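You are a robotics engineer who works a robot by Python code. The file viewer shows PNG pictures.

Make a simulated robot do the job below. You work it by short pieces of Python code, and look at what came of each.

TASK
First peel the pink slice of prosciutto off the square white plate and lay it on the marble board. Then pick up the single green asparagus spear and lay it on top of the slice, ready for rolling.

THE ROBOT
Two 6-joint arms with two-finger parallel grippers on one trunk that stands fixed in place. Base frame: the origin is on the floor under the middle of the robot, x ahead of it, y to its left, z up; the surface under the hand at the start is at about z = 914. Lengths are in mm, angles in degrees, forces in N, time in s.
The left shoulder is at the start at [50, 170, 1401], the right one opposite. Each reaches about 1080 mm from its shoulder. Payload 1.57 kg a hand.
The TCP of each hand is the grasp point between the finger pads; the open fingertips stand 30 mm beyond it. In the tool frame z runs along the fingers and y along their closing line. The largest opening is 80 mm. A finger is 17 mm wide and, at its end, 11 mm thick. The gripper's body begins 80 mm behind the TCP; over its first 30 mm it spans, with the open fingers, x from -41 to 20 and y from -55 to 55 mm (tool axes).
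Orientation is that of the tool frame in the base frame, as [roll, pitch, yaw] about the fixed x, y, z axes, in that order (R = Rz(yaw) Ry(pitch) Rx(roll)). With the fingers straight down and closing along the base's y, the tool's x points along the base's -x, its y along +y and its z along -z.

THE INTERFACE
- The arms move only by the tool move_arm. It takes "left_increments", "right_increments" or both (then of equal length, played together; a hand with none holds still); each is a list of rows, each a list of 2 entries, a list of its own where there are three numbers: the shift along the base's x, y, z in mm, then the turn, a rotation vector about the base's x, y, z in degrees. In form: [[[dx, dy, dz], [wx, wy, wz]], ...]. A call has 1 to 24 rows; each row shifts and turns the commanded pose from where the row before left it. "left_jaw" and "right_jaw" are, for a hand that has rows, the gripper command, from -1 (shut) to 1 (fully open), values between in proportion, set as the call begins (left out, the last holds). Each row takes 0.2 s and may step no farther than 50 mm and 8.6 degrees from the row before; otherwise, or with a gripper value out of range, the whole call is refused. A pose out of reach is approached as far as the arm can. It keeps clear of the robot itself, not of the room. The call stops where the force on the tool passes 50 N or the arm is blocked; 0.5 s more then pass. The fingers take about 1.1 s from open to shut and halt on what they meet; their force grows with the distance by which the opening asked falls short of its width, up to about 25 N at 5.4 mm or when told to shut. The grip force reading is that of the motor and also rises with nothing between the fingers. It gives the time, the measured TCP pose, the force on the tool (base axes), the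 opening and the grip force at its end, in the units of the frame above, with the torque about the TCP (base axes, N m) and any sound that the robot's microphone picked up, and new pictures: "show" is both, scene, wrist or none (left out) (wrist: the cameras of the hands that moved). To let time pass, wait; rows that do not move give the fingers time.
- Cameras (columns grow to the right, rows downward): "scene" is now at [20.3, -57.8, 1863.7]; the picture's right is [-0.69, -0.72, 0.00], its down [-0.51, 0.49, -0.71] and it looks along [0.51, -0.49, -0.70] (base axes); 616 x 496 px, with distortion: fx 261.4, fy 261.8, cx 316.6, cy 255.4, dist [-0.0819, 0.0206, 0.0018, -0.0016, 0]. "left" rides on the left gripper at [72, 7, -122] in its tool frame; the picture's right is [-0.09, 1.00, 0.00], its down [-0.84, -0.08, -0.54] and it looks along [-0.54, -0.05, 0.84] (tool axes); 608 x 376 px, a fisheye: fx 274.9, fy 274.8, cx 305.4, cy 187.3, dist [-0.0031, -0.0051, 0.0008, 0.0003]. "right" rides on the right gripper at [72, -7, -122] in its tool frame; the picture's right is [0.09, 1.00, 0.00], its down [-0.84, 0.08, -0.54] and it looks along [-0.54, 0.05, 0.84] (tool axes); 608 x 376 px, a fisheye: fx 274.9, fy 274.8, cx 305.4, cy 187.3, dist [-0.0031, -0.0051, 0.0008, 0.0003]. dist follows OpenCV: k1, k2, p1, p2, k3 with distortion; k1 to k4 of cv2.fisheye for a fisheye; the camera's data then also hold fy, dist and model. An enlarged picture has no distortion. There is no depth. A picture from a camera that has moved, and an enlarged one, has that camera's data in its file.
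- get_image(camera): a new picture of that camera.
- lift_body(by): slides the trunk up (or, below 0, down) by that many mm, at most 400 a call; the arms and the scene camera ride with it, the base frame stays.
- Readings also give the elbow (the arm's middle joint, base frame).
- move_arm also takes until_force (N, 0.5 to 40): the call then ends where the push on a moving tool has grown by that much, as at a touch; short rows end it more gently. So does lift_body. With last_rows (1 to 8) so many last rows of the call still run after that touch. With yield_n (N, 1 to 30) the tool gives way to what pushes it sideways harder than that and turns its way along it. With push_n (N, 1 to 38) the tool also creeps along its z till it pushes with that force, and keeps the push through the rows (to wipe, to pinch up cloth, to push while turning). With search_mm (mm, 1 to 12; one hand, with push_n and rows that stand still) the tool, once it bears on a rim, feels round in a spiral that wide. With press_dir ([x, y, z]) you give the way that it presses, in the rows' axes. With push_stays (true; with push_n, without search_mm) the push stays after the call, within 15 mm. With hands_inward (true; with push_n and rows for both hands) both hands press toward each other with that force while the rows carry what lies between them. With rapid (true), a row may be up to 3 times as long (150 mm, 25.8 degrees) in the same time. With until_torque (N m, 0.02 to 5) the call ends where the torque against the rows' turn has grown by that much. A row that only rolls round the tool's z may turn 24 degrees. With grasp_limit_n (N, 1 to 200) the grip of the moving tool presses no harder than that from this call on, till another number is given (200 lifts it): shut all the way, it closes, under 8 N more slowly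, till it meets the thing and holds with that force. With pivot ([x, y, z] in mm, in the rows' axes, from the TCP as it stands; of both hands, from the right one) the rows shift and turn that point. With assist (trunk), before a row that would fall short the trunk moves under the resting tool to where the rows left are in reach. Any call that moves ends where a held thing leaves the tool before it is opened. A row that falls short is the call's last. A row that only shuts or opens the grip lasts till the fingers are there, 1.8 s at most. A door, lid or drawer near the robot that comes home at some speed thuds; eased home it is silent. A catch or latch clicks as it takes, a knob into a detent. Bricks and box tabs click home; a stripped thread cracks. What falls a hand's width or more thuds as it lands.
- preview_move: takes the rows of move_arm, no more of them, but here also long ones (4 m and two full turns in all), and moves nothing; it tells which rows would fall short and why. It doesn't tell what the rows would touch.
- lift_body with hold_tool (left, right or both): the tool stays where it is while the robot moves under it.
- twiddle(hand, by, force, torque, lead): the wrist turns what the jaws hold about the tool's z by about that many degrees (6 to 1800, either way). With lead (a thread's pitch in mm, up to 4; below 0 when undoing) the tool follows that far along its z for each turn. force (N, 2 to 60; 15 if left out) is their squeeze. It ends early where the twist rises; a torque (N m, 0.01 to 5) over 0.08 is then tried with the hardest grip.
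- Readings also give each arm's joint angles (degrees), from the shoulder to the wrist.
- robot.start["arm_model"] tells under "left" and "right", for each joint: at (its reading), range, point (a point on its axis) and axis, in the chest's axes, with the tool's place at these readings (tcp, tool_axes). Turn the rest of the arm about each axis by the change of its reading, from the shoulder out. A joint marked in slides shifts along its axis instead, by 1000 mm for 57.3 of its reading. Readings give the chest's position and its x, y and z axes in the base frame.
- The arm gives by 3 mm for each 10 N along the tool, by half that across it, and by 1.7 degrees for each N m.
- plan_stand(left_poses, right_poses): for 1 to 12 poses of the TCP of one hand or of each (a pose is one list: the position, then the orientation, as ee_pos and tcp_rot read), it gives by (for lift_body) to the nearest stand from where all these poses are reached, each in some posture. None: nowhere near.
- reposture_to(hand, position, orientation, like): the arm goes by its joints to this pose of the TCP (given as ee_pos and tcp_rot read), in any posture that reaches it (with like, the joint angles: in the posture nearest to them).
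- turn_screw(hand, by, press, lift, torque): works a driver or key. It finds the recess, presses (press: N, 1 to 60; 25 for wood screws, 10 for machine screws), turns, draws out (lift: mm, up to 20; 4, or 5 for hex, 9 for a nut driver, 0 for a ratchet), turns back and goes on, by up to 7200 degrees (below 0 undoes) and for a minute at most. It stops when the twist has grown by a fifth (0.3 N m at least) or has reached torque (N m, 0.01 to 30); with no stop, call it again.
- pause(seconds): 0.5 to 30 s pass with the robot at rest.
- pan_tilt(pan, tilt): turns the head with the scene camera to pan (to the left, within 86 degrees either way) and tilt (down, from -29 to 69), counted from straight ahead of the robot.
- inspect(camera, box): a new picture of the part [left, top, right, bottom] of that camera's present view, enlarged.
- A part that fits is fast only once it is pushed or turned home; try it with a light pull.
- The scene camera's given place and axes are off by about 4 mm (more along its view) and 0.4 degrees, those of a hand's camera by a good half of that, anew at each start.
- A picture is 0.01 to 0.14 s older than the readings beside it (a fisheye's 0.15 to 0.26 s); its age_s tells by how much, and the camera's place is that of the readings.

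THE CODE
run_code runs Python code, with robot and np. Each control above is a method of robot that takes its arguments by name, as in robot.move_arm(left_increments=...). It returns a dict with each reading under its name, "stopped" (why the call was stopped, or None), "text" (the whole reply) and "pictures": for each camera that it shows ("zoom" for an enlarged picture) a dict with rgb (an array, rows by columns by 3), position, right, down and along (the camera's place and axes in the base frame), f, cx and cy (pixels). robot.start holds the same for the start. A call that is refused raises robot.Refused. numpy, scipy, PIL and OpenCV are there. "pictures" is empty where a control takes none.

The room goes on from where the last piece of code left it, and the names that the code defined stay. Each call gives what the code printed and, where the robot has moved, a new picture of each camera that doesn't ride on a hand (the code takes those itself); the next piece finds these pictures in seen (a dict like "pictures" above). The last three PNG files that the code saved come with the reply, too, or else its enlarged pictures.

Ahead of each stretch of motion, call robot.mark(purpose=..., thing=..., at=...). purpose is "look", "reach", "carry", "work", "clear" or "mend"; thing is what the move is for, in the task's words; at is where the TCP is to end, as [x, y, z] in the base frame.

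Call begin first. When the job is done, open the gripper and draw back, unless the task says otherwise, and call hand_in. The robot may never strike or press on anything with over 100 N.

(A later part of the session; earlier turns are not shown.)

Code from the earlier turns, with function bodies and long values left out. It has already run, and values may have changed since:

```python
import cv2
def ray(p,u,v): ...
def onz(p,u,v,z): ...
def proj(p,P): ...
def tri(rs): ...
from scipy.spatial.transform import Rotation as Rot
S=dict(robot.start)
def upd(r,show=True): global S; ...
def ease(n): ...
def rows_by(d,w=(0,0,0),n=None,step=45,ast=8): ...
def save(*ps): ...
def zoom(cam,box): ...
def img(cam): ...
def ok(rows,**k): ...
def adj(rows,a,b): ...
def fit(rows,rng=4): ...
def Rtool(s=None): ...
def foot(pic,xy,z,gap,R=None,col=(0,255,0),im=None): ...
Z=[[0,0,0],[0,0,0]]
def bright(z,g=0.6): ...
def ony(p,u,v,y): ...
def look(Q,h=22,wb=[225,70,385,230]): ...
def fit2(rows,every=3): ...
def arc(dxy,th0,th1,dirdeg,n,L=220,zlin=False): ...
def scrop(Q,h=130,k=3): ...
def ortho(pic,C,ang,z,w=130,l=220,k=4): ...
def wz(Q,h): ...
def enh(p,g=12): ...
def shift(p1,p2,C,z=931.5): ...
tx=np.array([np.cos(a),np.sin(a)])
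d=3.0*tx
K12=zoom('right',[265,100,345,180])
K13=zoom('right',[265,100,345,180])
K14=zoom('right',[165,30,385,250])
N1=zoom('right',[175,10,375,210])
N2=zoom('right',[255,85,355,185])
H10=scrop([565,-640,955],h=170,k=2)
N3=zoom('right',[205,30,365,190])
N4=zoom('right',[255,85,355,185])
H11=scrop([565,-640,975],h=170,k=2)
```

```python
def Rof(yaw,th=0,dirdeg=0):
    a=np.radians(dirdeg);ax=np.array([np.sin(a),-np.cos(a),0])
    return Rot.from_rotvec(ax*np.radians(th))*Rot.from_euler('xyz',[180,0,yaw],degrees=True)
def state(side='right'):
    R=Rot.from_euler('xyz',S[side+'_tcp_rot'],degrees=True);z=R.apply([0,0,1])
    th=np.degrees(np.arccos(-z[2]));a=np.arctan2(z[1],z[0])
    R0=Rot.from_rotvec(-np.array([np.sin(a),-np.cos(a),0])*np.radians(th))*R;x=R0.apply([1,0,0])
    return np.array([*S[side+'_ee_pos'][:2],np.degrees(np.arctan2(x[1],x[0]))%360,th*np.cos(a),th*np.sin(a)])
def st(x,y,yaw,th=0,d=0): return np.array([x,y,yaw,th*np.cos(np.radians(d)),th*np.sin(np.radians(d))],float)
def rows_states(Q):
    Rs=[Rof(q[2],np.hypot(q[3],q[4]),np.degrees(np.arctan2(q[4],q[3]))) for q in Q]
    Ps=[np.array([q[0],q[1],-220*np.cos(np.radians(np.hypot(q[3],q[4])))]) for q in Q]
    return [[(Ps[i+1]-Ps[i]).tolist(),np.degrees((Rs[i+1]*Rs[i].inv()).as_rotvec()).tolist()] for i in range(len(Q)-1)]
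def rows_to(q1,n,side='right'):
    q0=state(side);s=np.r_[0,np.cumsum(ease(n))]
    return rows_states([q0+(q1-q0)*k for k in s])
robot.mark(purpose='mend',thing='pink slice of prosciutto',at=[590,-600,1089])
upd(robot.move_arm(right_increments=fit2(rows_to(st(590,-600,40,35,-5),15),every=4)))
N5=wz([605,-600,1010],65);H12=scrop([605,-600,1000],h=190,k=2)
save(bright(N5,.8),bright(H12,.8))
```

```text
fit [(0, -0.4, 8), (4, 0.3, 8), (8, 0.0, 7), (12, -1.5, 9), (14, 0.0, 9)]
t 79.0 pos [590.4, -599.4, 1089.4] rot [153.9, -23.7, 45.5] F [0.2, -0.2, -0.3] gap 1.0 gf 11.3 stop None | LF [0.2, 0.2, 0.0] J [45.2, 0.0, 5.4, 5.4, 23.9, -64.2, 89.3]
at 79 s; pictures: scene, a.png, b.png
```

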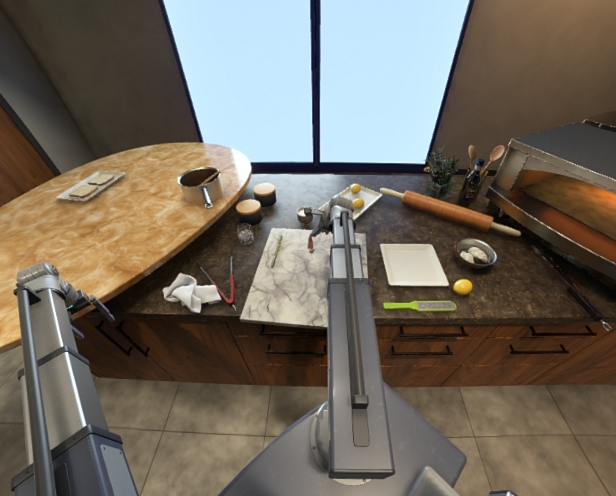

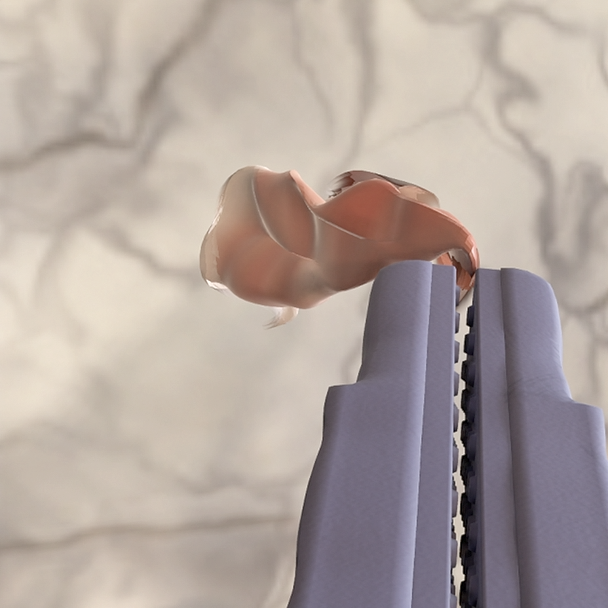

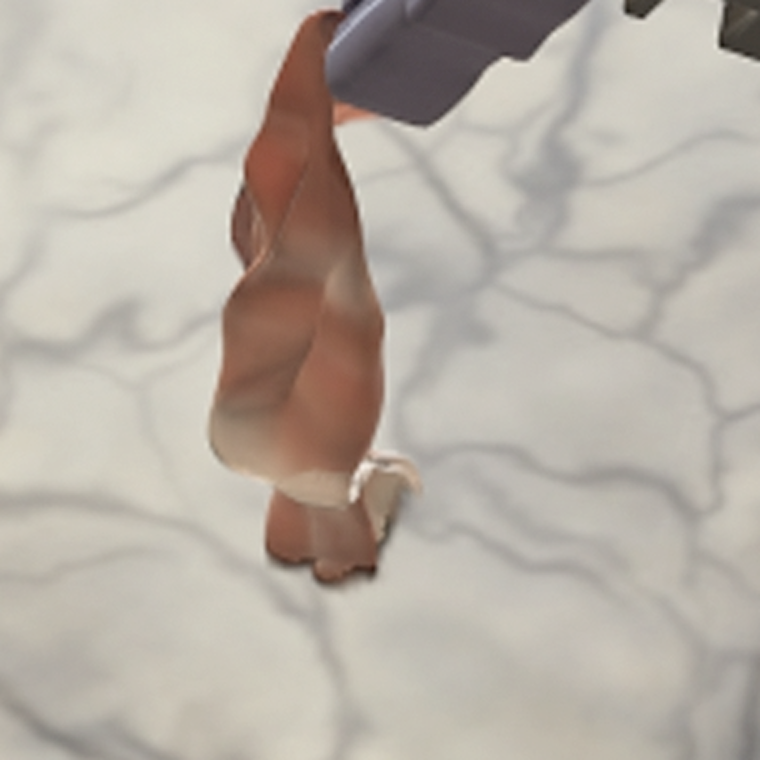

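```python
def okk(side,rows): return 'every row is in reach' in robot.preview_move(**{side+'_increments':rows})['text']
def fit2(rows,every=3,side='right'):
    rows=[[list(map(float,r[0])),list(map(float,r[1]))] for r in rows]
    idx=sorted(set([0]+list(range(every,len(rows),every))+[len(rows)-1]));last=-1;log=[]
    for i in idx:
        def var(b):
            rr=[[list(r[0]),list(r[1])] for r in rows]
            for j in range(last+1,i+1): rr[j][0][2]+=b/(i-last)
            return rr
        good=[float(b) for b in np.arange(-4.5,4.6,0.75) if okk(side,var(float(b))[:i+1])]
        assert good,(i,robot.preview_move(**{side+'_increments':rows[:i+1]})['text'])
        b=float(np.mean(good));rows=var(b);log.append((i,round(b,1),len(good)));last=i
    print('fit',log)
    return rows
def updL(r):
    upd(r,False);print('t',r['time_s'],'L pos',r['left_ee_pos'],'rot',r['left_tcp_rot'],'F',r['left_wrist_force'],'gap',r['left_finger_gap'],'gf',r['left_finger_force'],'stop',r['stopped'],'J',r['left_joint angles'],'| R',r['right_ee_pos'],r['right_wrist_force'],r['right_finger_gap'])
    for l in r['text'].split('\n'):
        if 'reach' in l: print(l)
def cz(cam,Q,h):
    c=proj(img(cam),Q);return zoom(cam,[max(0,c[0]-h),max(0,c[1]-h),min(608,c[0]+h),min(376,c[1]+h)])
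robot.mark(purpose='mend',thing='pink slice of prosciutto',at=[620,-380,1100])
updL(robot.move_arm(left_increments=fit2(rows_to(st(620,-380,86,40,-94),21,'left'),every=3,side='left')))
LW=img('left');L1=cz('left',[605,-600,1005],60);H13=scrop([605,-600,1000],h=190,k=2)
save(LW,bright(L1,.8),H13)
```

```text
fit [(0, -0.4, 6), (3, 0.8, 7), (6, 0.8, 7), (9, -0.8, 7), (12, -1.1, 8), (15, -2.2, 7), (18, 1.1, 8), (20, 0.4, 8)]
t 83.6 L pos [641.9, -298.4, 1089.8] rot [-170.9, 32.9, 102.1] F [-0.2, -0.6, -0.3] gap 80.1 gf 0.1 stop None J [-29.9, 0.0, 7.8, 9.0, 31.4, -75.9, -54.7] | R [590.0, -599.8, 1089.8] [-0.7, -0.1, -0.4] 1.0
left hand out of reach, approached as far as the arm can: row 17 (row 17: the arm can't take that pose from this posture; short by 30.0 mm and 5.0 degrees)
at 84 s; pictures: scene, a.png, b.png, c.png
```

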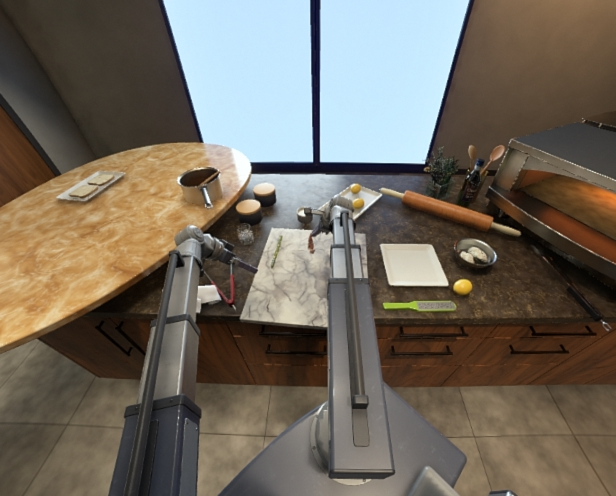

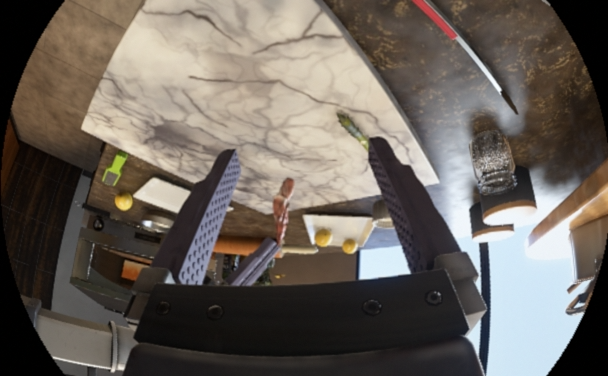

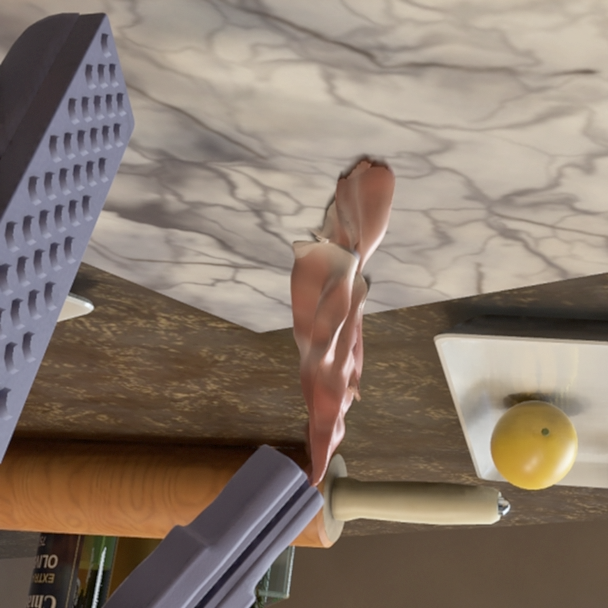

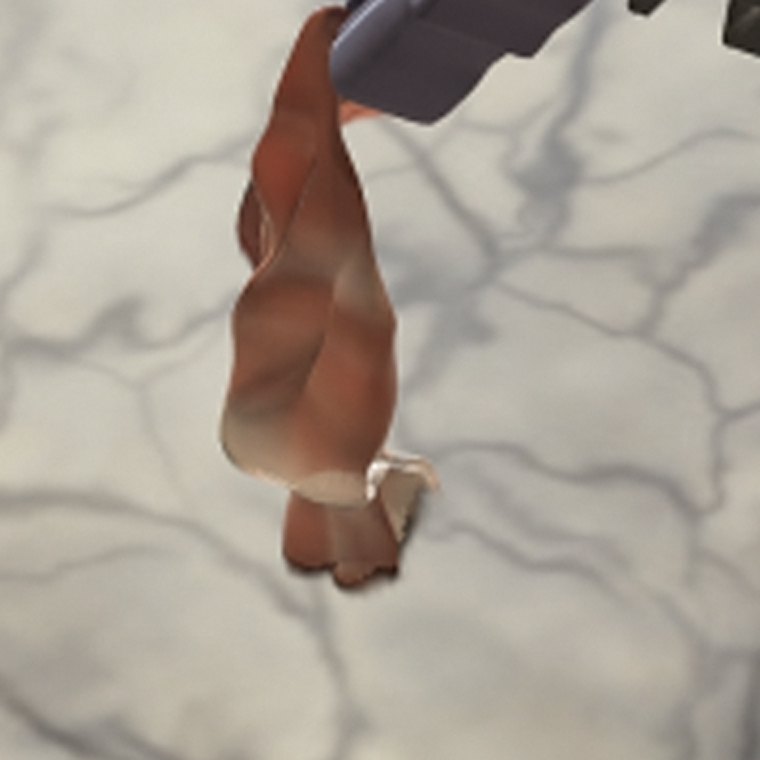

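```python
def up(p,g=.8,k=1.6): return cv2.resize(bright(p,g)[::-1,::-1].copy(),None,fx=k,fy=k,interpolation=cv2.INTER_CUBIC)
L2=cz('left',[605,-600,1005],42);N6=wz([600,-600,1010],42)
save(up(L2),cv2.resize(bright(N6,.8),None,fx=1.5,fy=1.5,interpolation=cv2.INTER_CUBIC))
print(tri([ray(L1,365,157),ray(H13,345,585)]),tri([ray(L1,295,243),ray(H13,372,490)]),tri([ray(L1,315,485),ray(H13,330,10)]))
```

```text
(array([ 615.4, -601.4,  949.5]), [0.42368059082631426, 0.4236805908262404]) (array([ 596.2, -589.7,  989.8]), [0.7839142454304072, 0.783914245430369]) (array([ 611.7, -597.1, 1068.2]), [0.2067170380732966, 0.2067170380734888])
at 84 s; pictures: a.png, b.png
```

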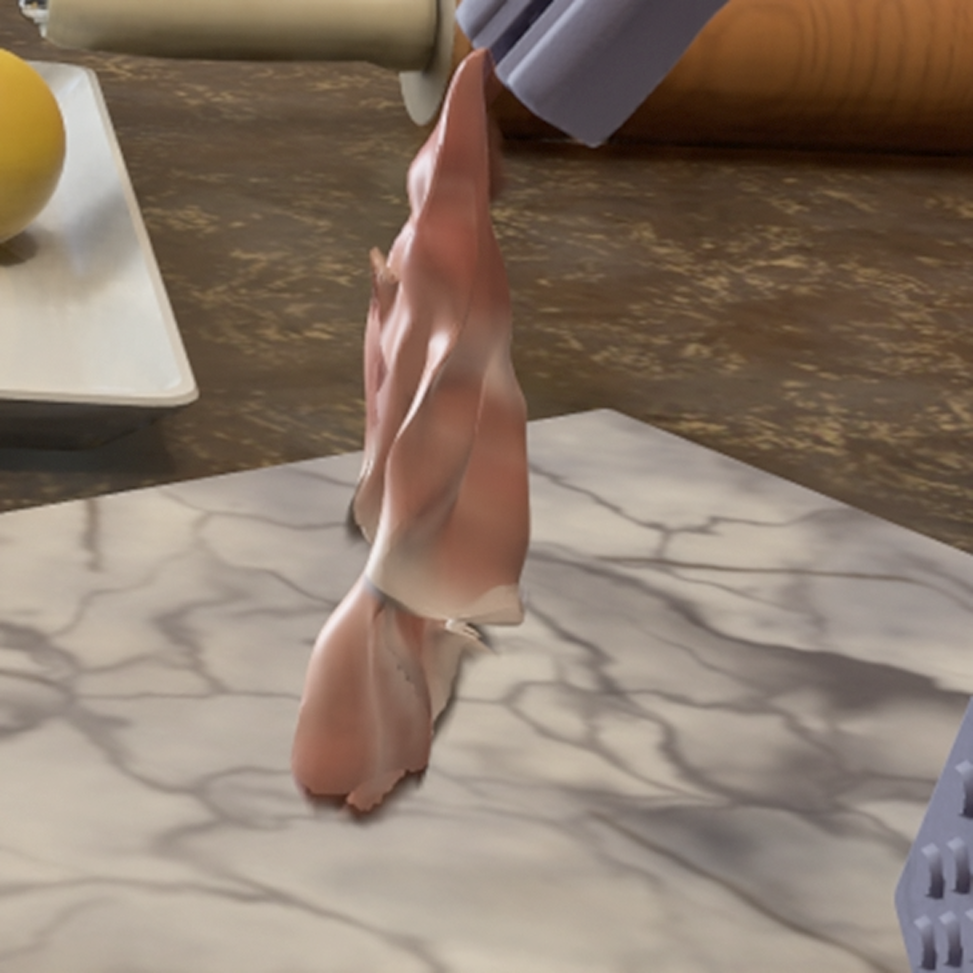

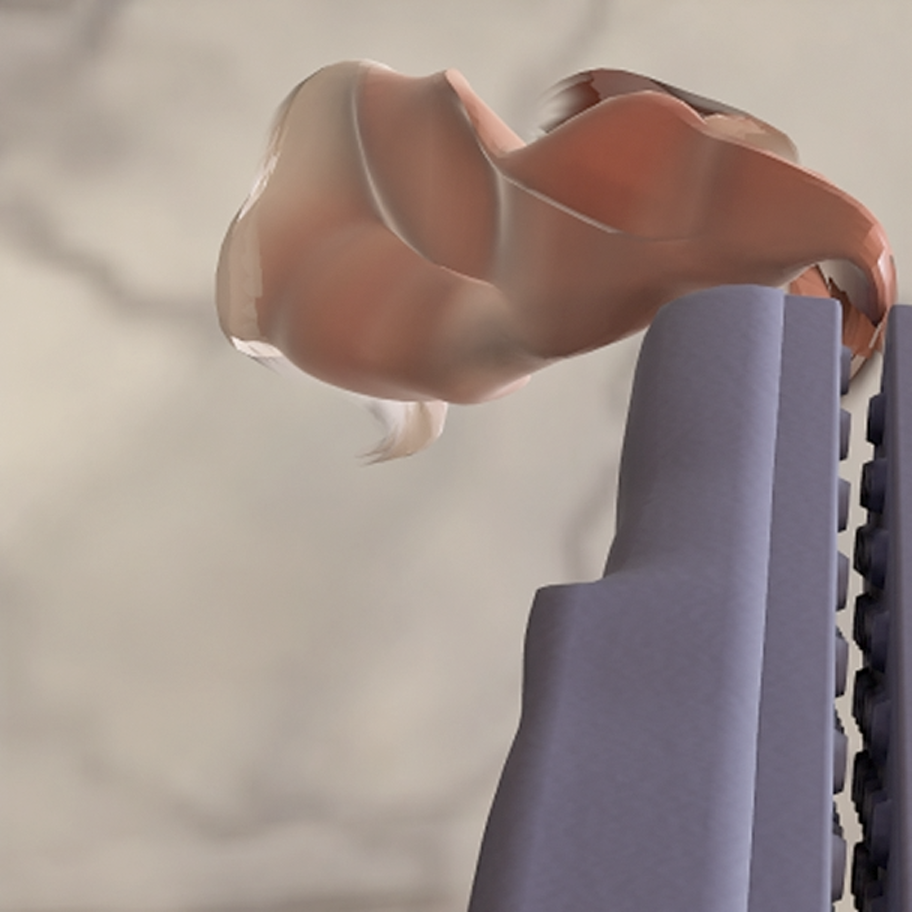

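```python
robot.mark(purpose='mend',thing='pink slice of prosciutto',at=[530,-537,1044])
upd(robot.move_arm(right_increments=fit2(rows_to(st(425,-520,40,35,-5),10),every=3)))
upd(robot.lift_body(by=-12))
L3=cz('left',[445,-520,1000],55);H14=scrop([445,-520,990],h=230,k=2)
save(up(L3),H14)
```

```text
fit [(0, 1.1, 8), (3, 0.4, 8), (6, 0.4, 8), (9, -0.4, 8)]
t 86.4 pos [425.7, -519.0, 1090.8] rot [153.8, -23.8, 45.7] F [-0.1, -0.7, 0.4] gap 1.0 gf 12.5 stop None | LF [0.4, 0.3, -0.1] J [53.4, 0.0, 0.6, 0.6, 27.5, -67.6, 81.0]
t 87.3 pos [425.0, -517.7, 1077.5] rot [153.8, -23.8, 45.7] F [0.4, 0.7, 0.3] gap 1.0 gf 11.4 stop None | LF [-0.3, -0.4, 0.5] J [53.4, 0.0, 0.5, 0.5, 27.6, -67.6, 81.0]
at 87 s; pictures: scene, a.png, b.png
```

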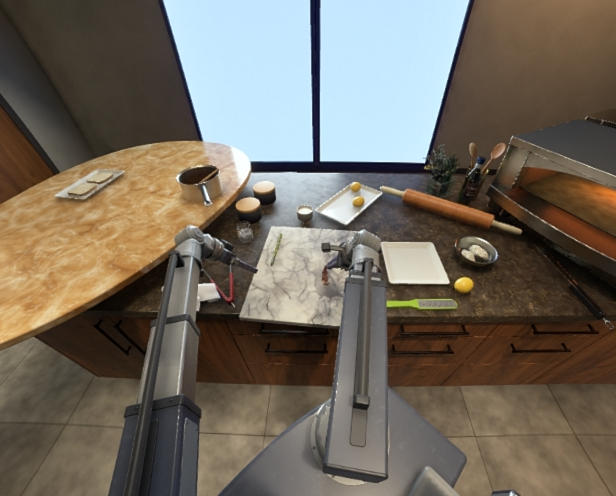

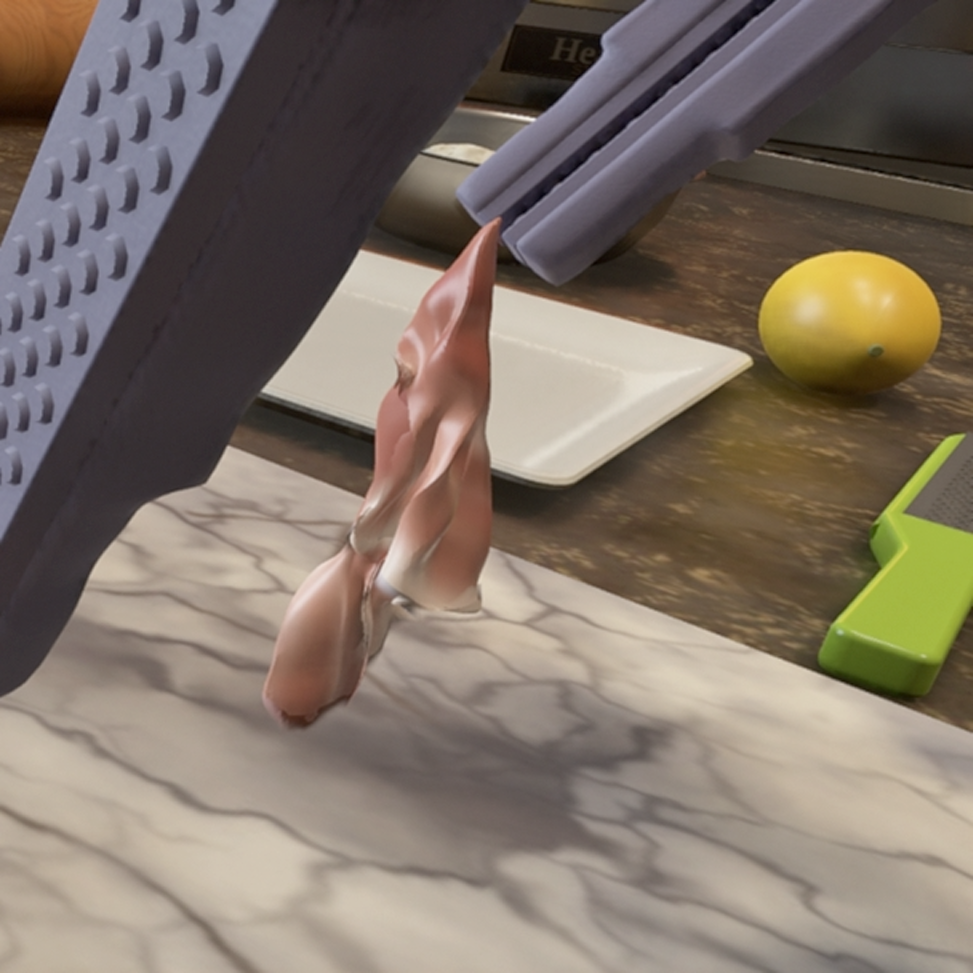

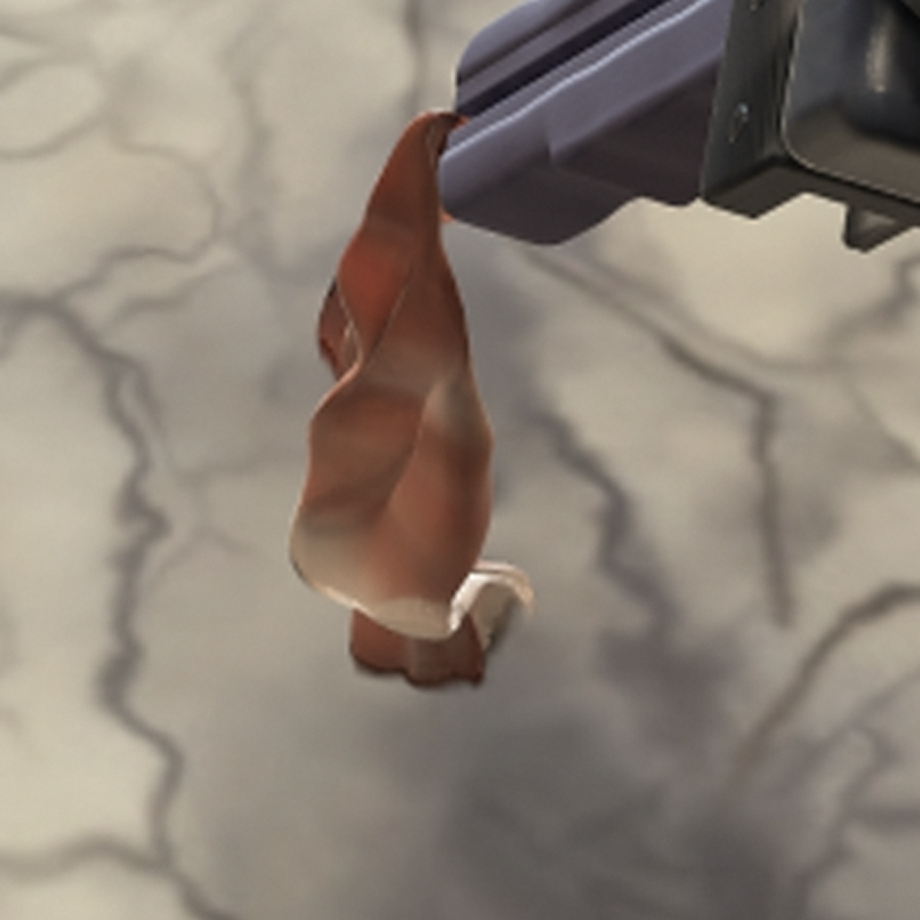

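```python
q0=state();q1=st(535,-536,40,14,-5);n=12
s=np.r_[0,np.cumsum(ease(n))]
c0,c1=np.cos(np.radians(np.hypot(q0[3],q0[4]))),np.cos(np.radians(14))
Q=[]
for k in s:
    q=q0+(q1-q0)*k;th=np.degrees(np.arccos(c0+(c1-c0)*k));q[3:]*=th/np.hypot(q[3],q[4]);Q.append(q)
upd(robot.move_arm(right_increments=fit2(rows_states(Q),every=3)))
def views(Q,hl=55,hr=80):
    a=cz('left',Q,hl);b=cz('right',Q,hr);c=scrop(Q,h=230,k=2);save(up(a,k=1.3),bright(b,.85),c);return a,b,c
V1=views([515,-532,970])
```

```text
fit [(0, 0.0, 9), (3, 0.0, 7), (6, 0.4, 8), (9, -0.8, 7), (11, 0.0, 7)]
t 91.3 pos [536.0, -536.7, 1046.6] rot [169.6, -10.0, 41.1] F [0.1, -0.1, 0.1] gap 1.0 gf 11.4 stop None | LF [0.3, 0.4, -0.3] J [39.9, 0.0, 4.6, 4.6, 8.3, -78.1, 99.1]
at 91 s; pictures: scene, a.png, b.png, c.png
```

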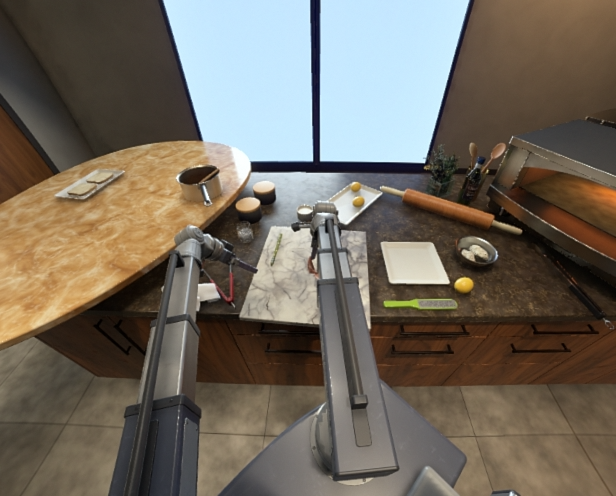

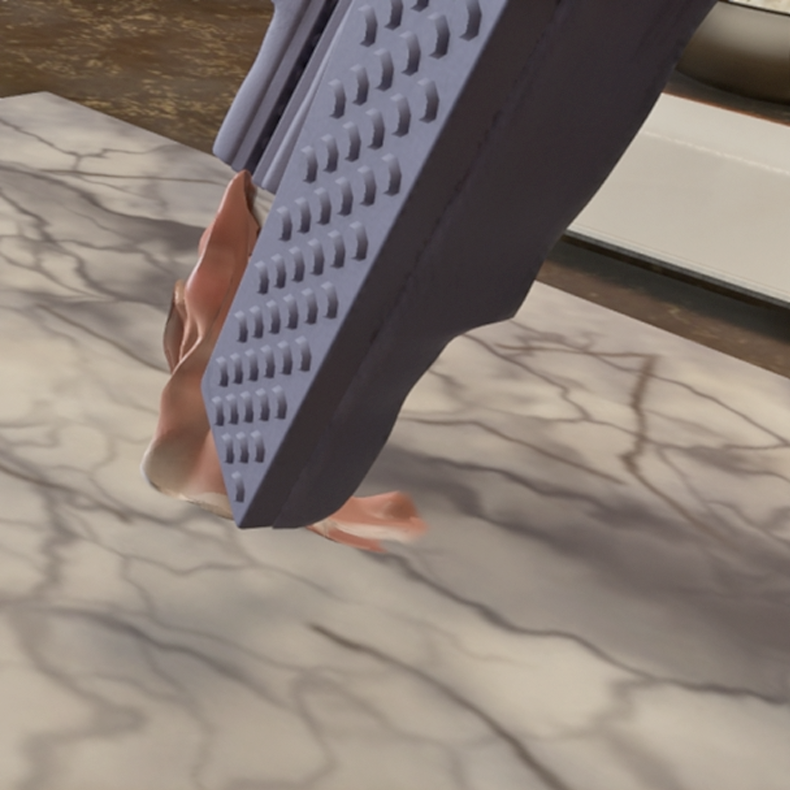

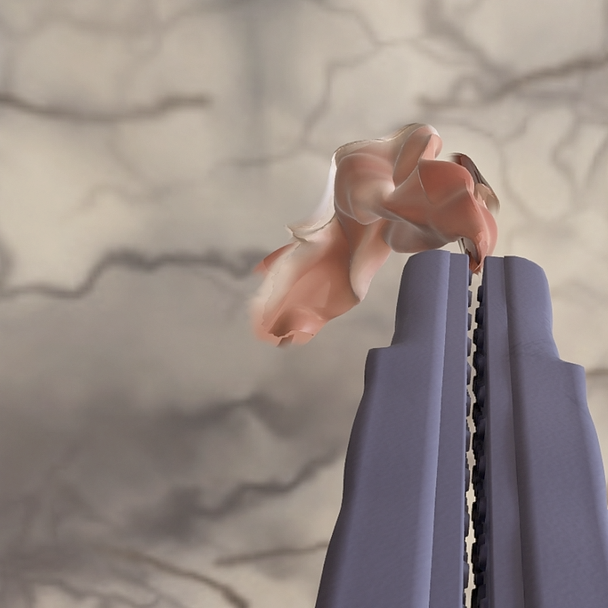

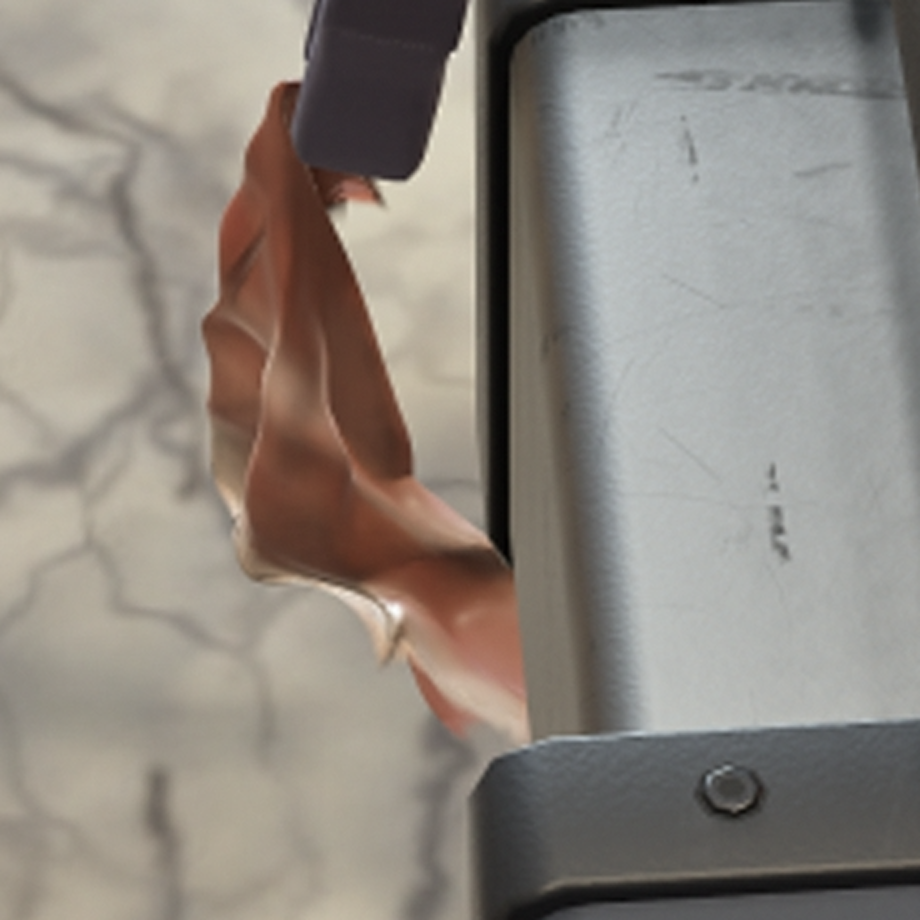

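```python
robot.mark(purpose='mend',thing='pink slice of prosciutto',at=[585,-630,972])
upd(robot.lift_body(by=-17))
upd(robot.move_arm(right_increments=fit2(rows_to(st(570,-578,80,8,60),9),every=3)))
V2=views([555,-560,955],hr=90)
```

```text
t 92.2 pos [536.0, -536.1, 1028.3] rot [169.6, -10.0, 41.1] F [0.0, -0.5, -0.8] gap 1.0 gf 12.0 stop None | LF [1.0, -0.7, -0.4] J [39.9, 0.0, 4.6, 4.6, 8.3, -78.1, 99.2]
fit [(0, 0.0, 7), (3, 0.0, 7), (6, 0.8, 7), (8, 0.0, 7)]
t 94.6 pos [569.8, -578.0, 1024.9] rot [177.6, -7.5, 80.0] F [0.7, -0.3, -0.5] gap 1.0 gf 11.1 stop None | LF [0.2, -0.4, 0.0] J [40.6, 0.0, 7.6, 7.6, 7.7, -91.7, 59.6]
at 95 s; pictures: scene, a.png, b.png, c.png
```

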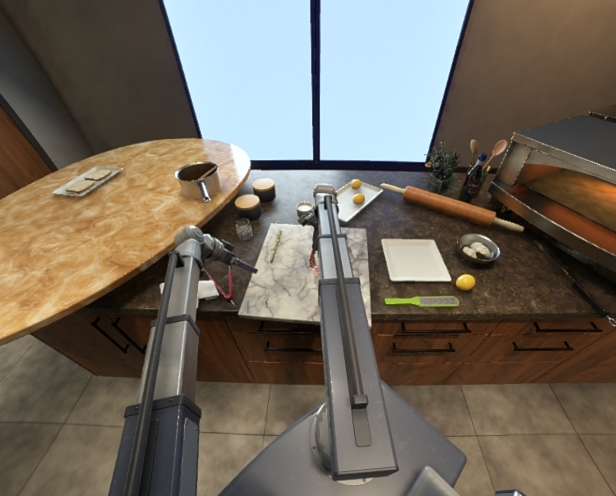

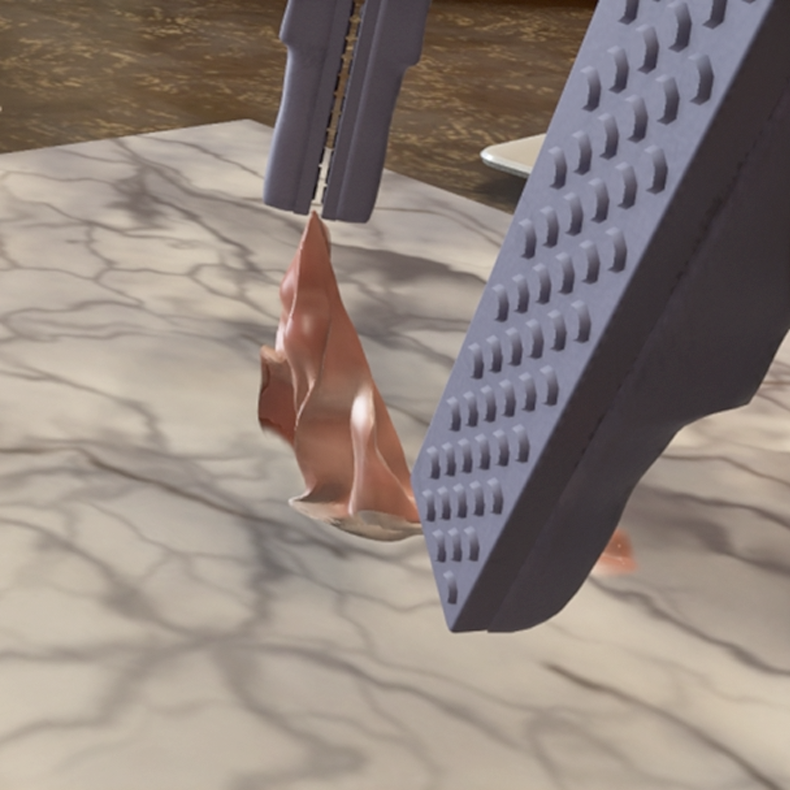

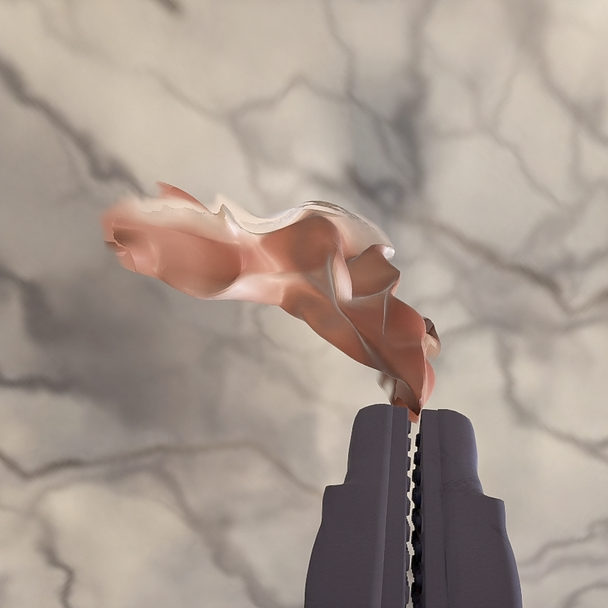

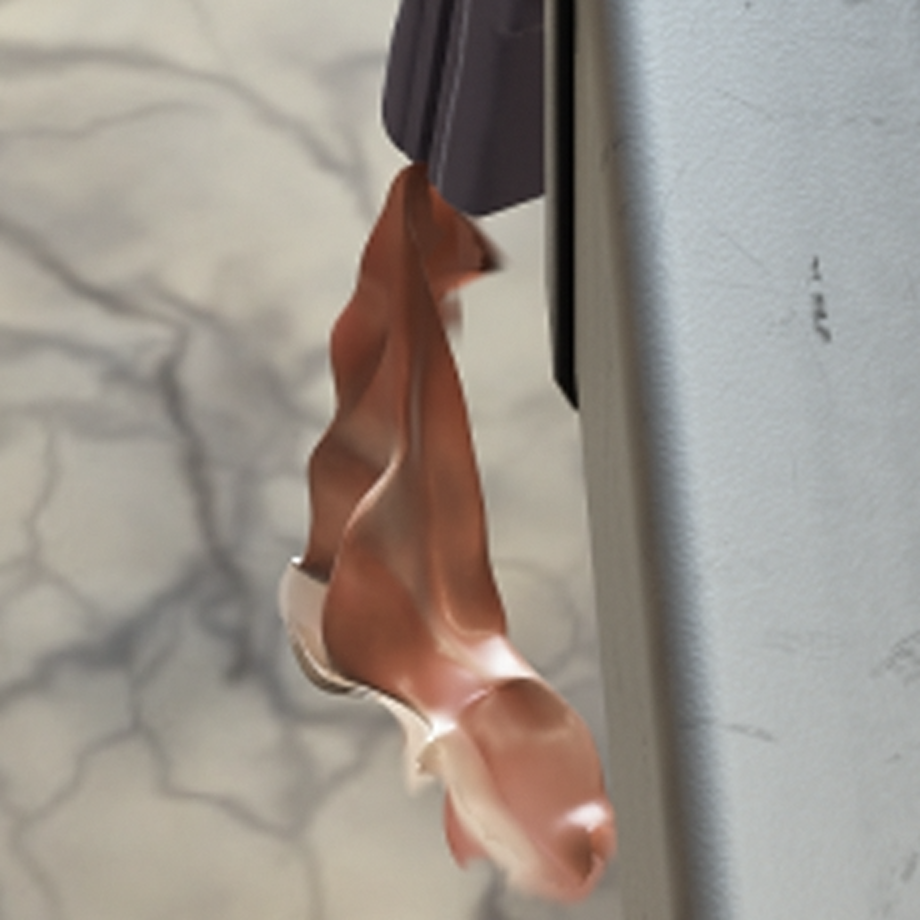

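```python
upd(robot.lift_body(by=-20))
upd(robot.move_arm(right_increments=fit2(rows_to(st(556,-612,90,4,60),6),every=3)))
V3=views([550,-580,945],hr=95)
```

```text
t 95.5 pos [570.3, -578.9, 1003.4] rot [177.4, -7.6, 79.9] F [0.4, 0.7, 0.2] gap 1.0 gf 11.8 stop None | LF [0.5, 1.0, 0.2] J [40.7, 0.0, 7.6, 7.6, 7.8, -91.6, 59.6]
fit [(0, 0.0, 7), (3, 0.0, 7), (5, 0.8, 7)]
t 97.2 pos [556.2, -611.7, 1000.8] rot [177.8, -3.5, 90.4] F [-0.4, -1.0, 0.4] gap 1.0 gf 11.6 stop None | LF [0.1, -0.3, -0.4] J [42.4, 0.0, 7.8, 7.8, 4.0, -90.8, 47.5]
at 97 s; pictures: scene, a.png, b.png, c.png
```

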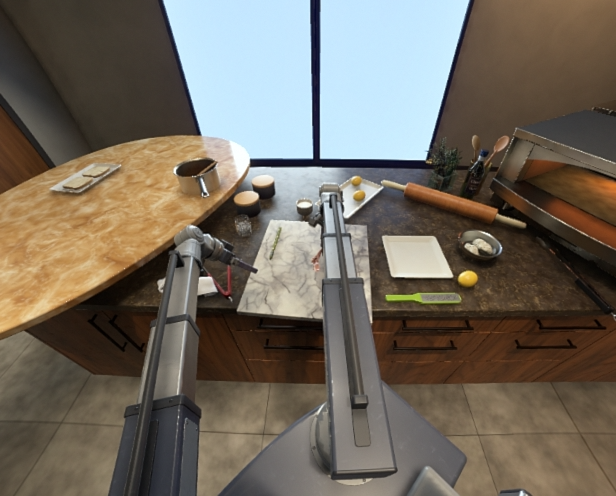

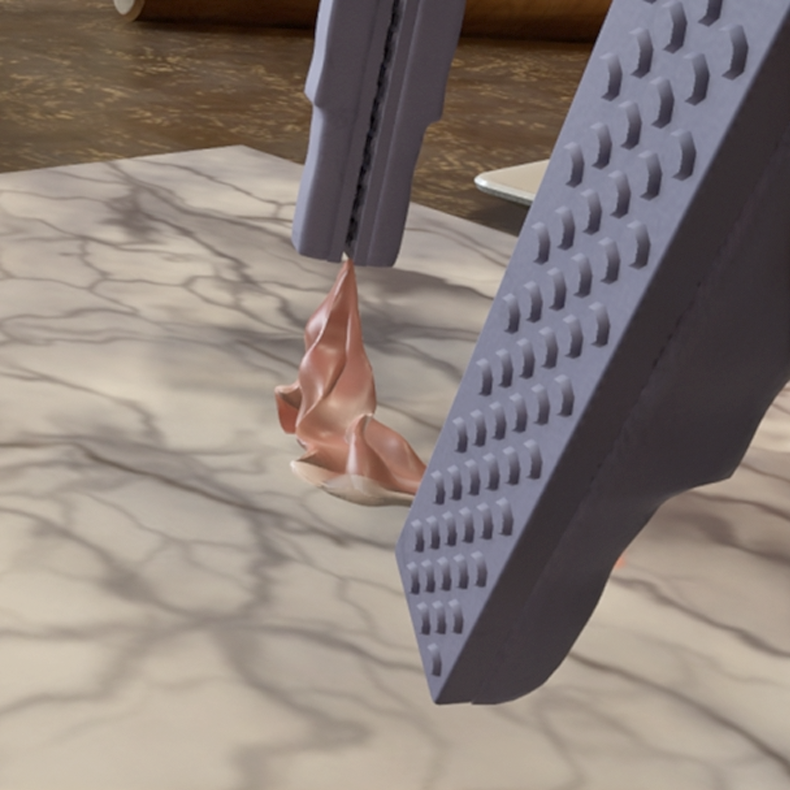

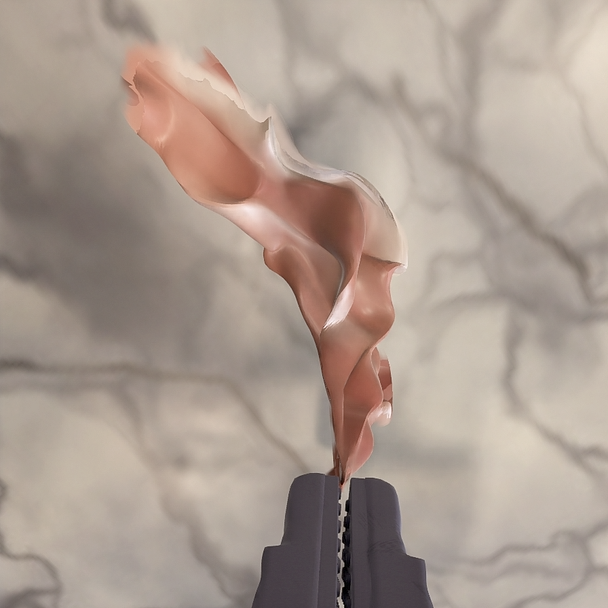

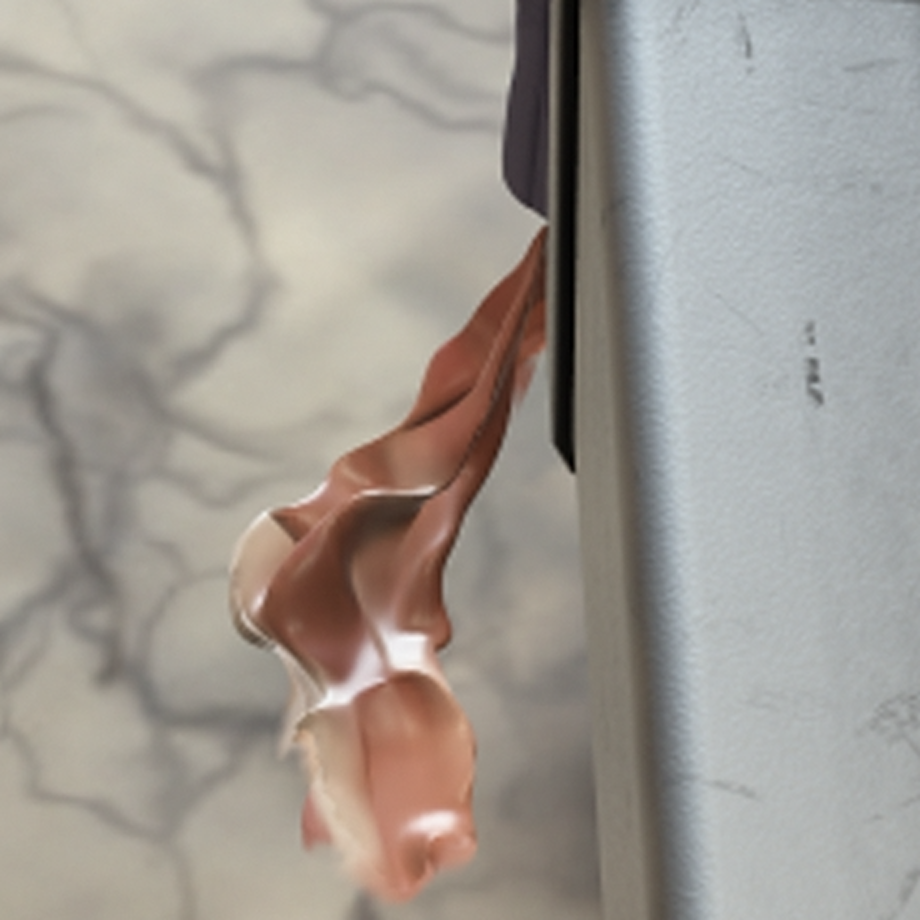

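```python
b=V3[1]
for uv in [(130,60),(210,52),(270,120),(405,265),(385,400),(200,200)]: print(uv,onz(b,*uv,935))
T1=cz('right',[515,-530,935],36);T2=cz('right',[555,-580,940],48)
save(cv2.resize(bright(T1,.85),None,fx=1.4,fy=1.4,interpolation=cv2.INTER_CUBIC),cv2.resize(bright(T2,.85),None,fx=1.4,fy=1.4,interpolation=cv2.INTER_CUBIC),enh(T1,15))
```

```text
(130, 60) [ 505.1 -522.4  935. ]
(210, 52) [ 522.4 -519.2  935. ]
(270, 120) [ 536.  -530.2  935. ]
(405, 265) [ 571. -557.  935.]
(385, 400) [ 570.1 -590.7  935. ]
(200, 200) [ 520.1 -547.7  935. ]
at 98 s; pictures: a.png, b.png, c.png
```

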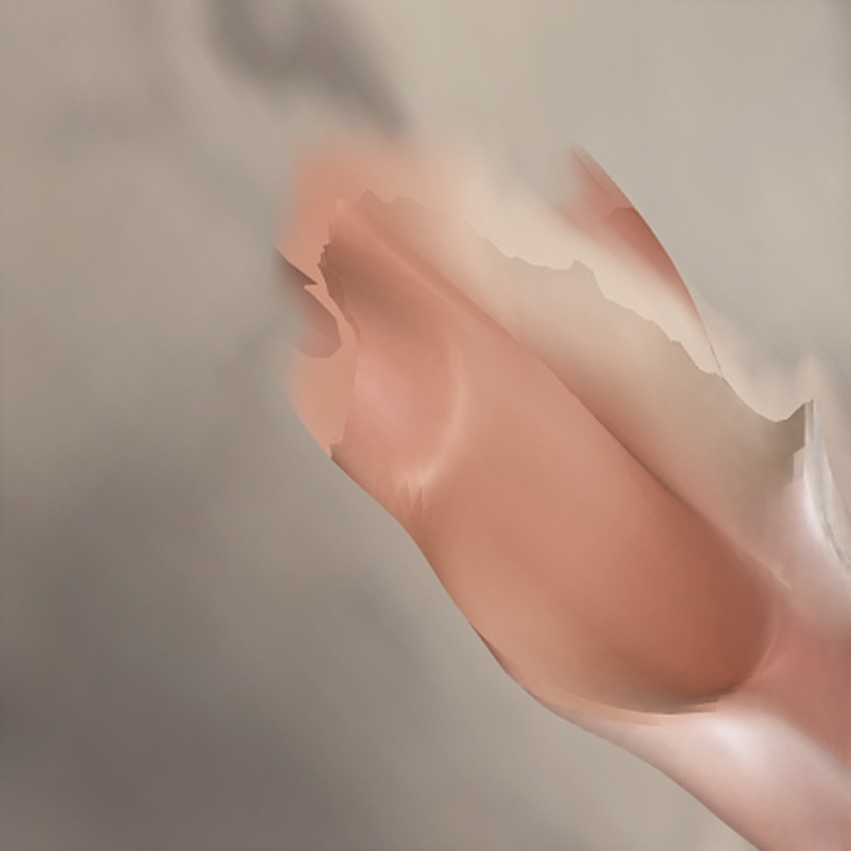

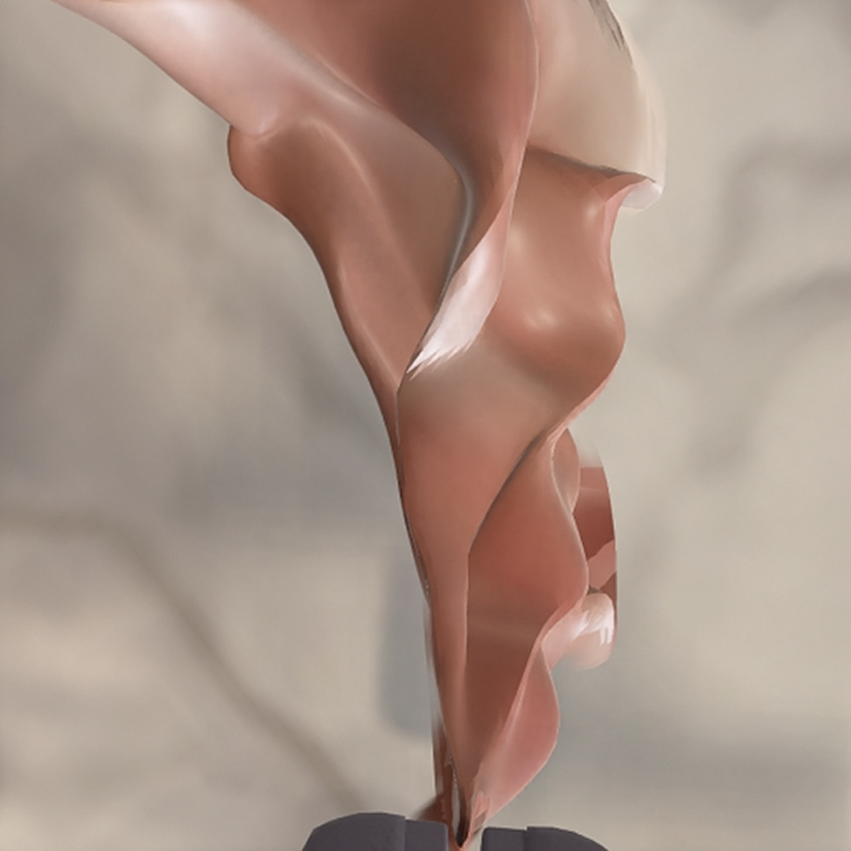

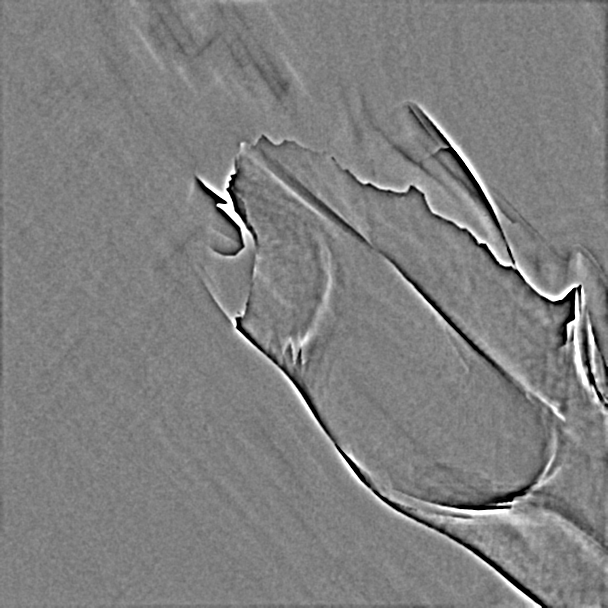

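```python
def sttip(x,y,yaw,th=0,d=0):
    o=30*np.sin(np.radians(th));return st(x-o*np.cos(np.radians(d)),y-o*np.sin(np.radians(d)),yaw,th,d)
robot.mark(purpose='mend',thing='pink slice of prosciutto',at=[556,-636,1000])
upd(robot.lift_body(by=-19))
upd(robot.move_arm(right_increments=fit2(rows_to(sttip(564,-622,60,32,62),10),every=3)))
V4=views([545,-580,950],hr=95)
```

```text
t 98.3 pos [555.9, -612.7, 981.5] rot [178.0, -3.5, 90.4] F [0.5, 0.3, -0.7] gap 1.0 gf 11.4 stop None | LF [-0.1, -0.5, -0.2] J [42.4, 0.0, 7.8, 7.8, 3.9, -90.8, 47.4]
fit [(0, -0.4, 8), (3, -0.9, 9), (6, 1.5, 7), (9, -1.1, 10)]
t 100.6 pos [557.8, -635.2, 1014.3] rot [-178.3, -31.9, 59.2] F [-0.2, -0.2, 0.4] gap 1.0 gf 12.2 stop None | LF [-0.7, 0.2, -0.6] J [51.3, 0.0, 9.3, 9.3, 29.6, -102.2, 72.2]
at 101 s; pictures: scene, a.png, b.png, c.png
```

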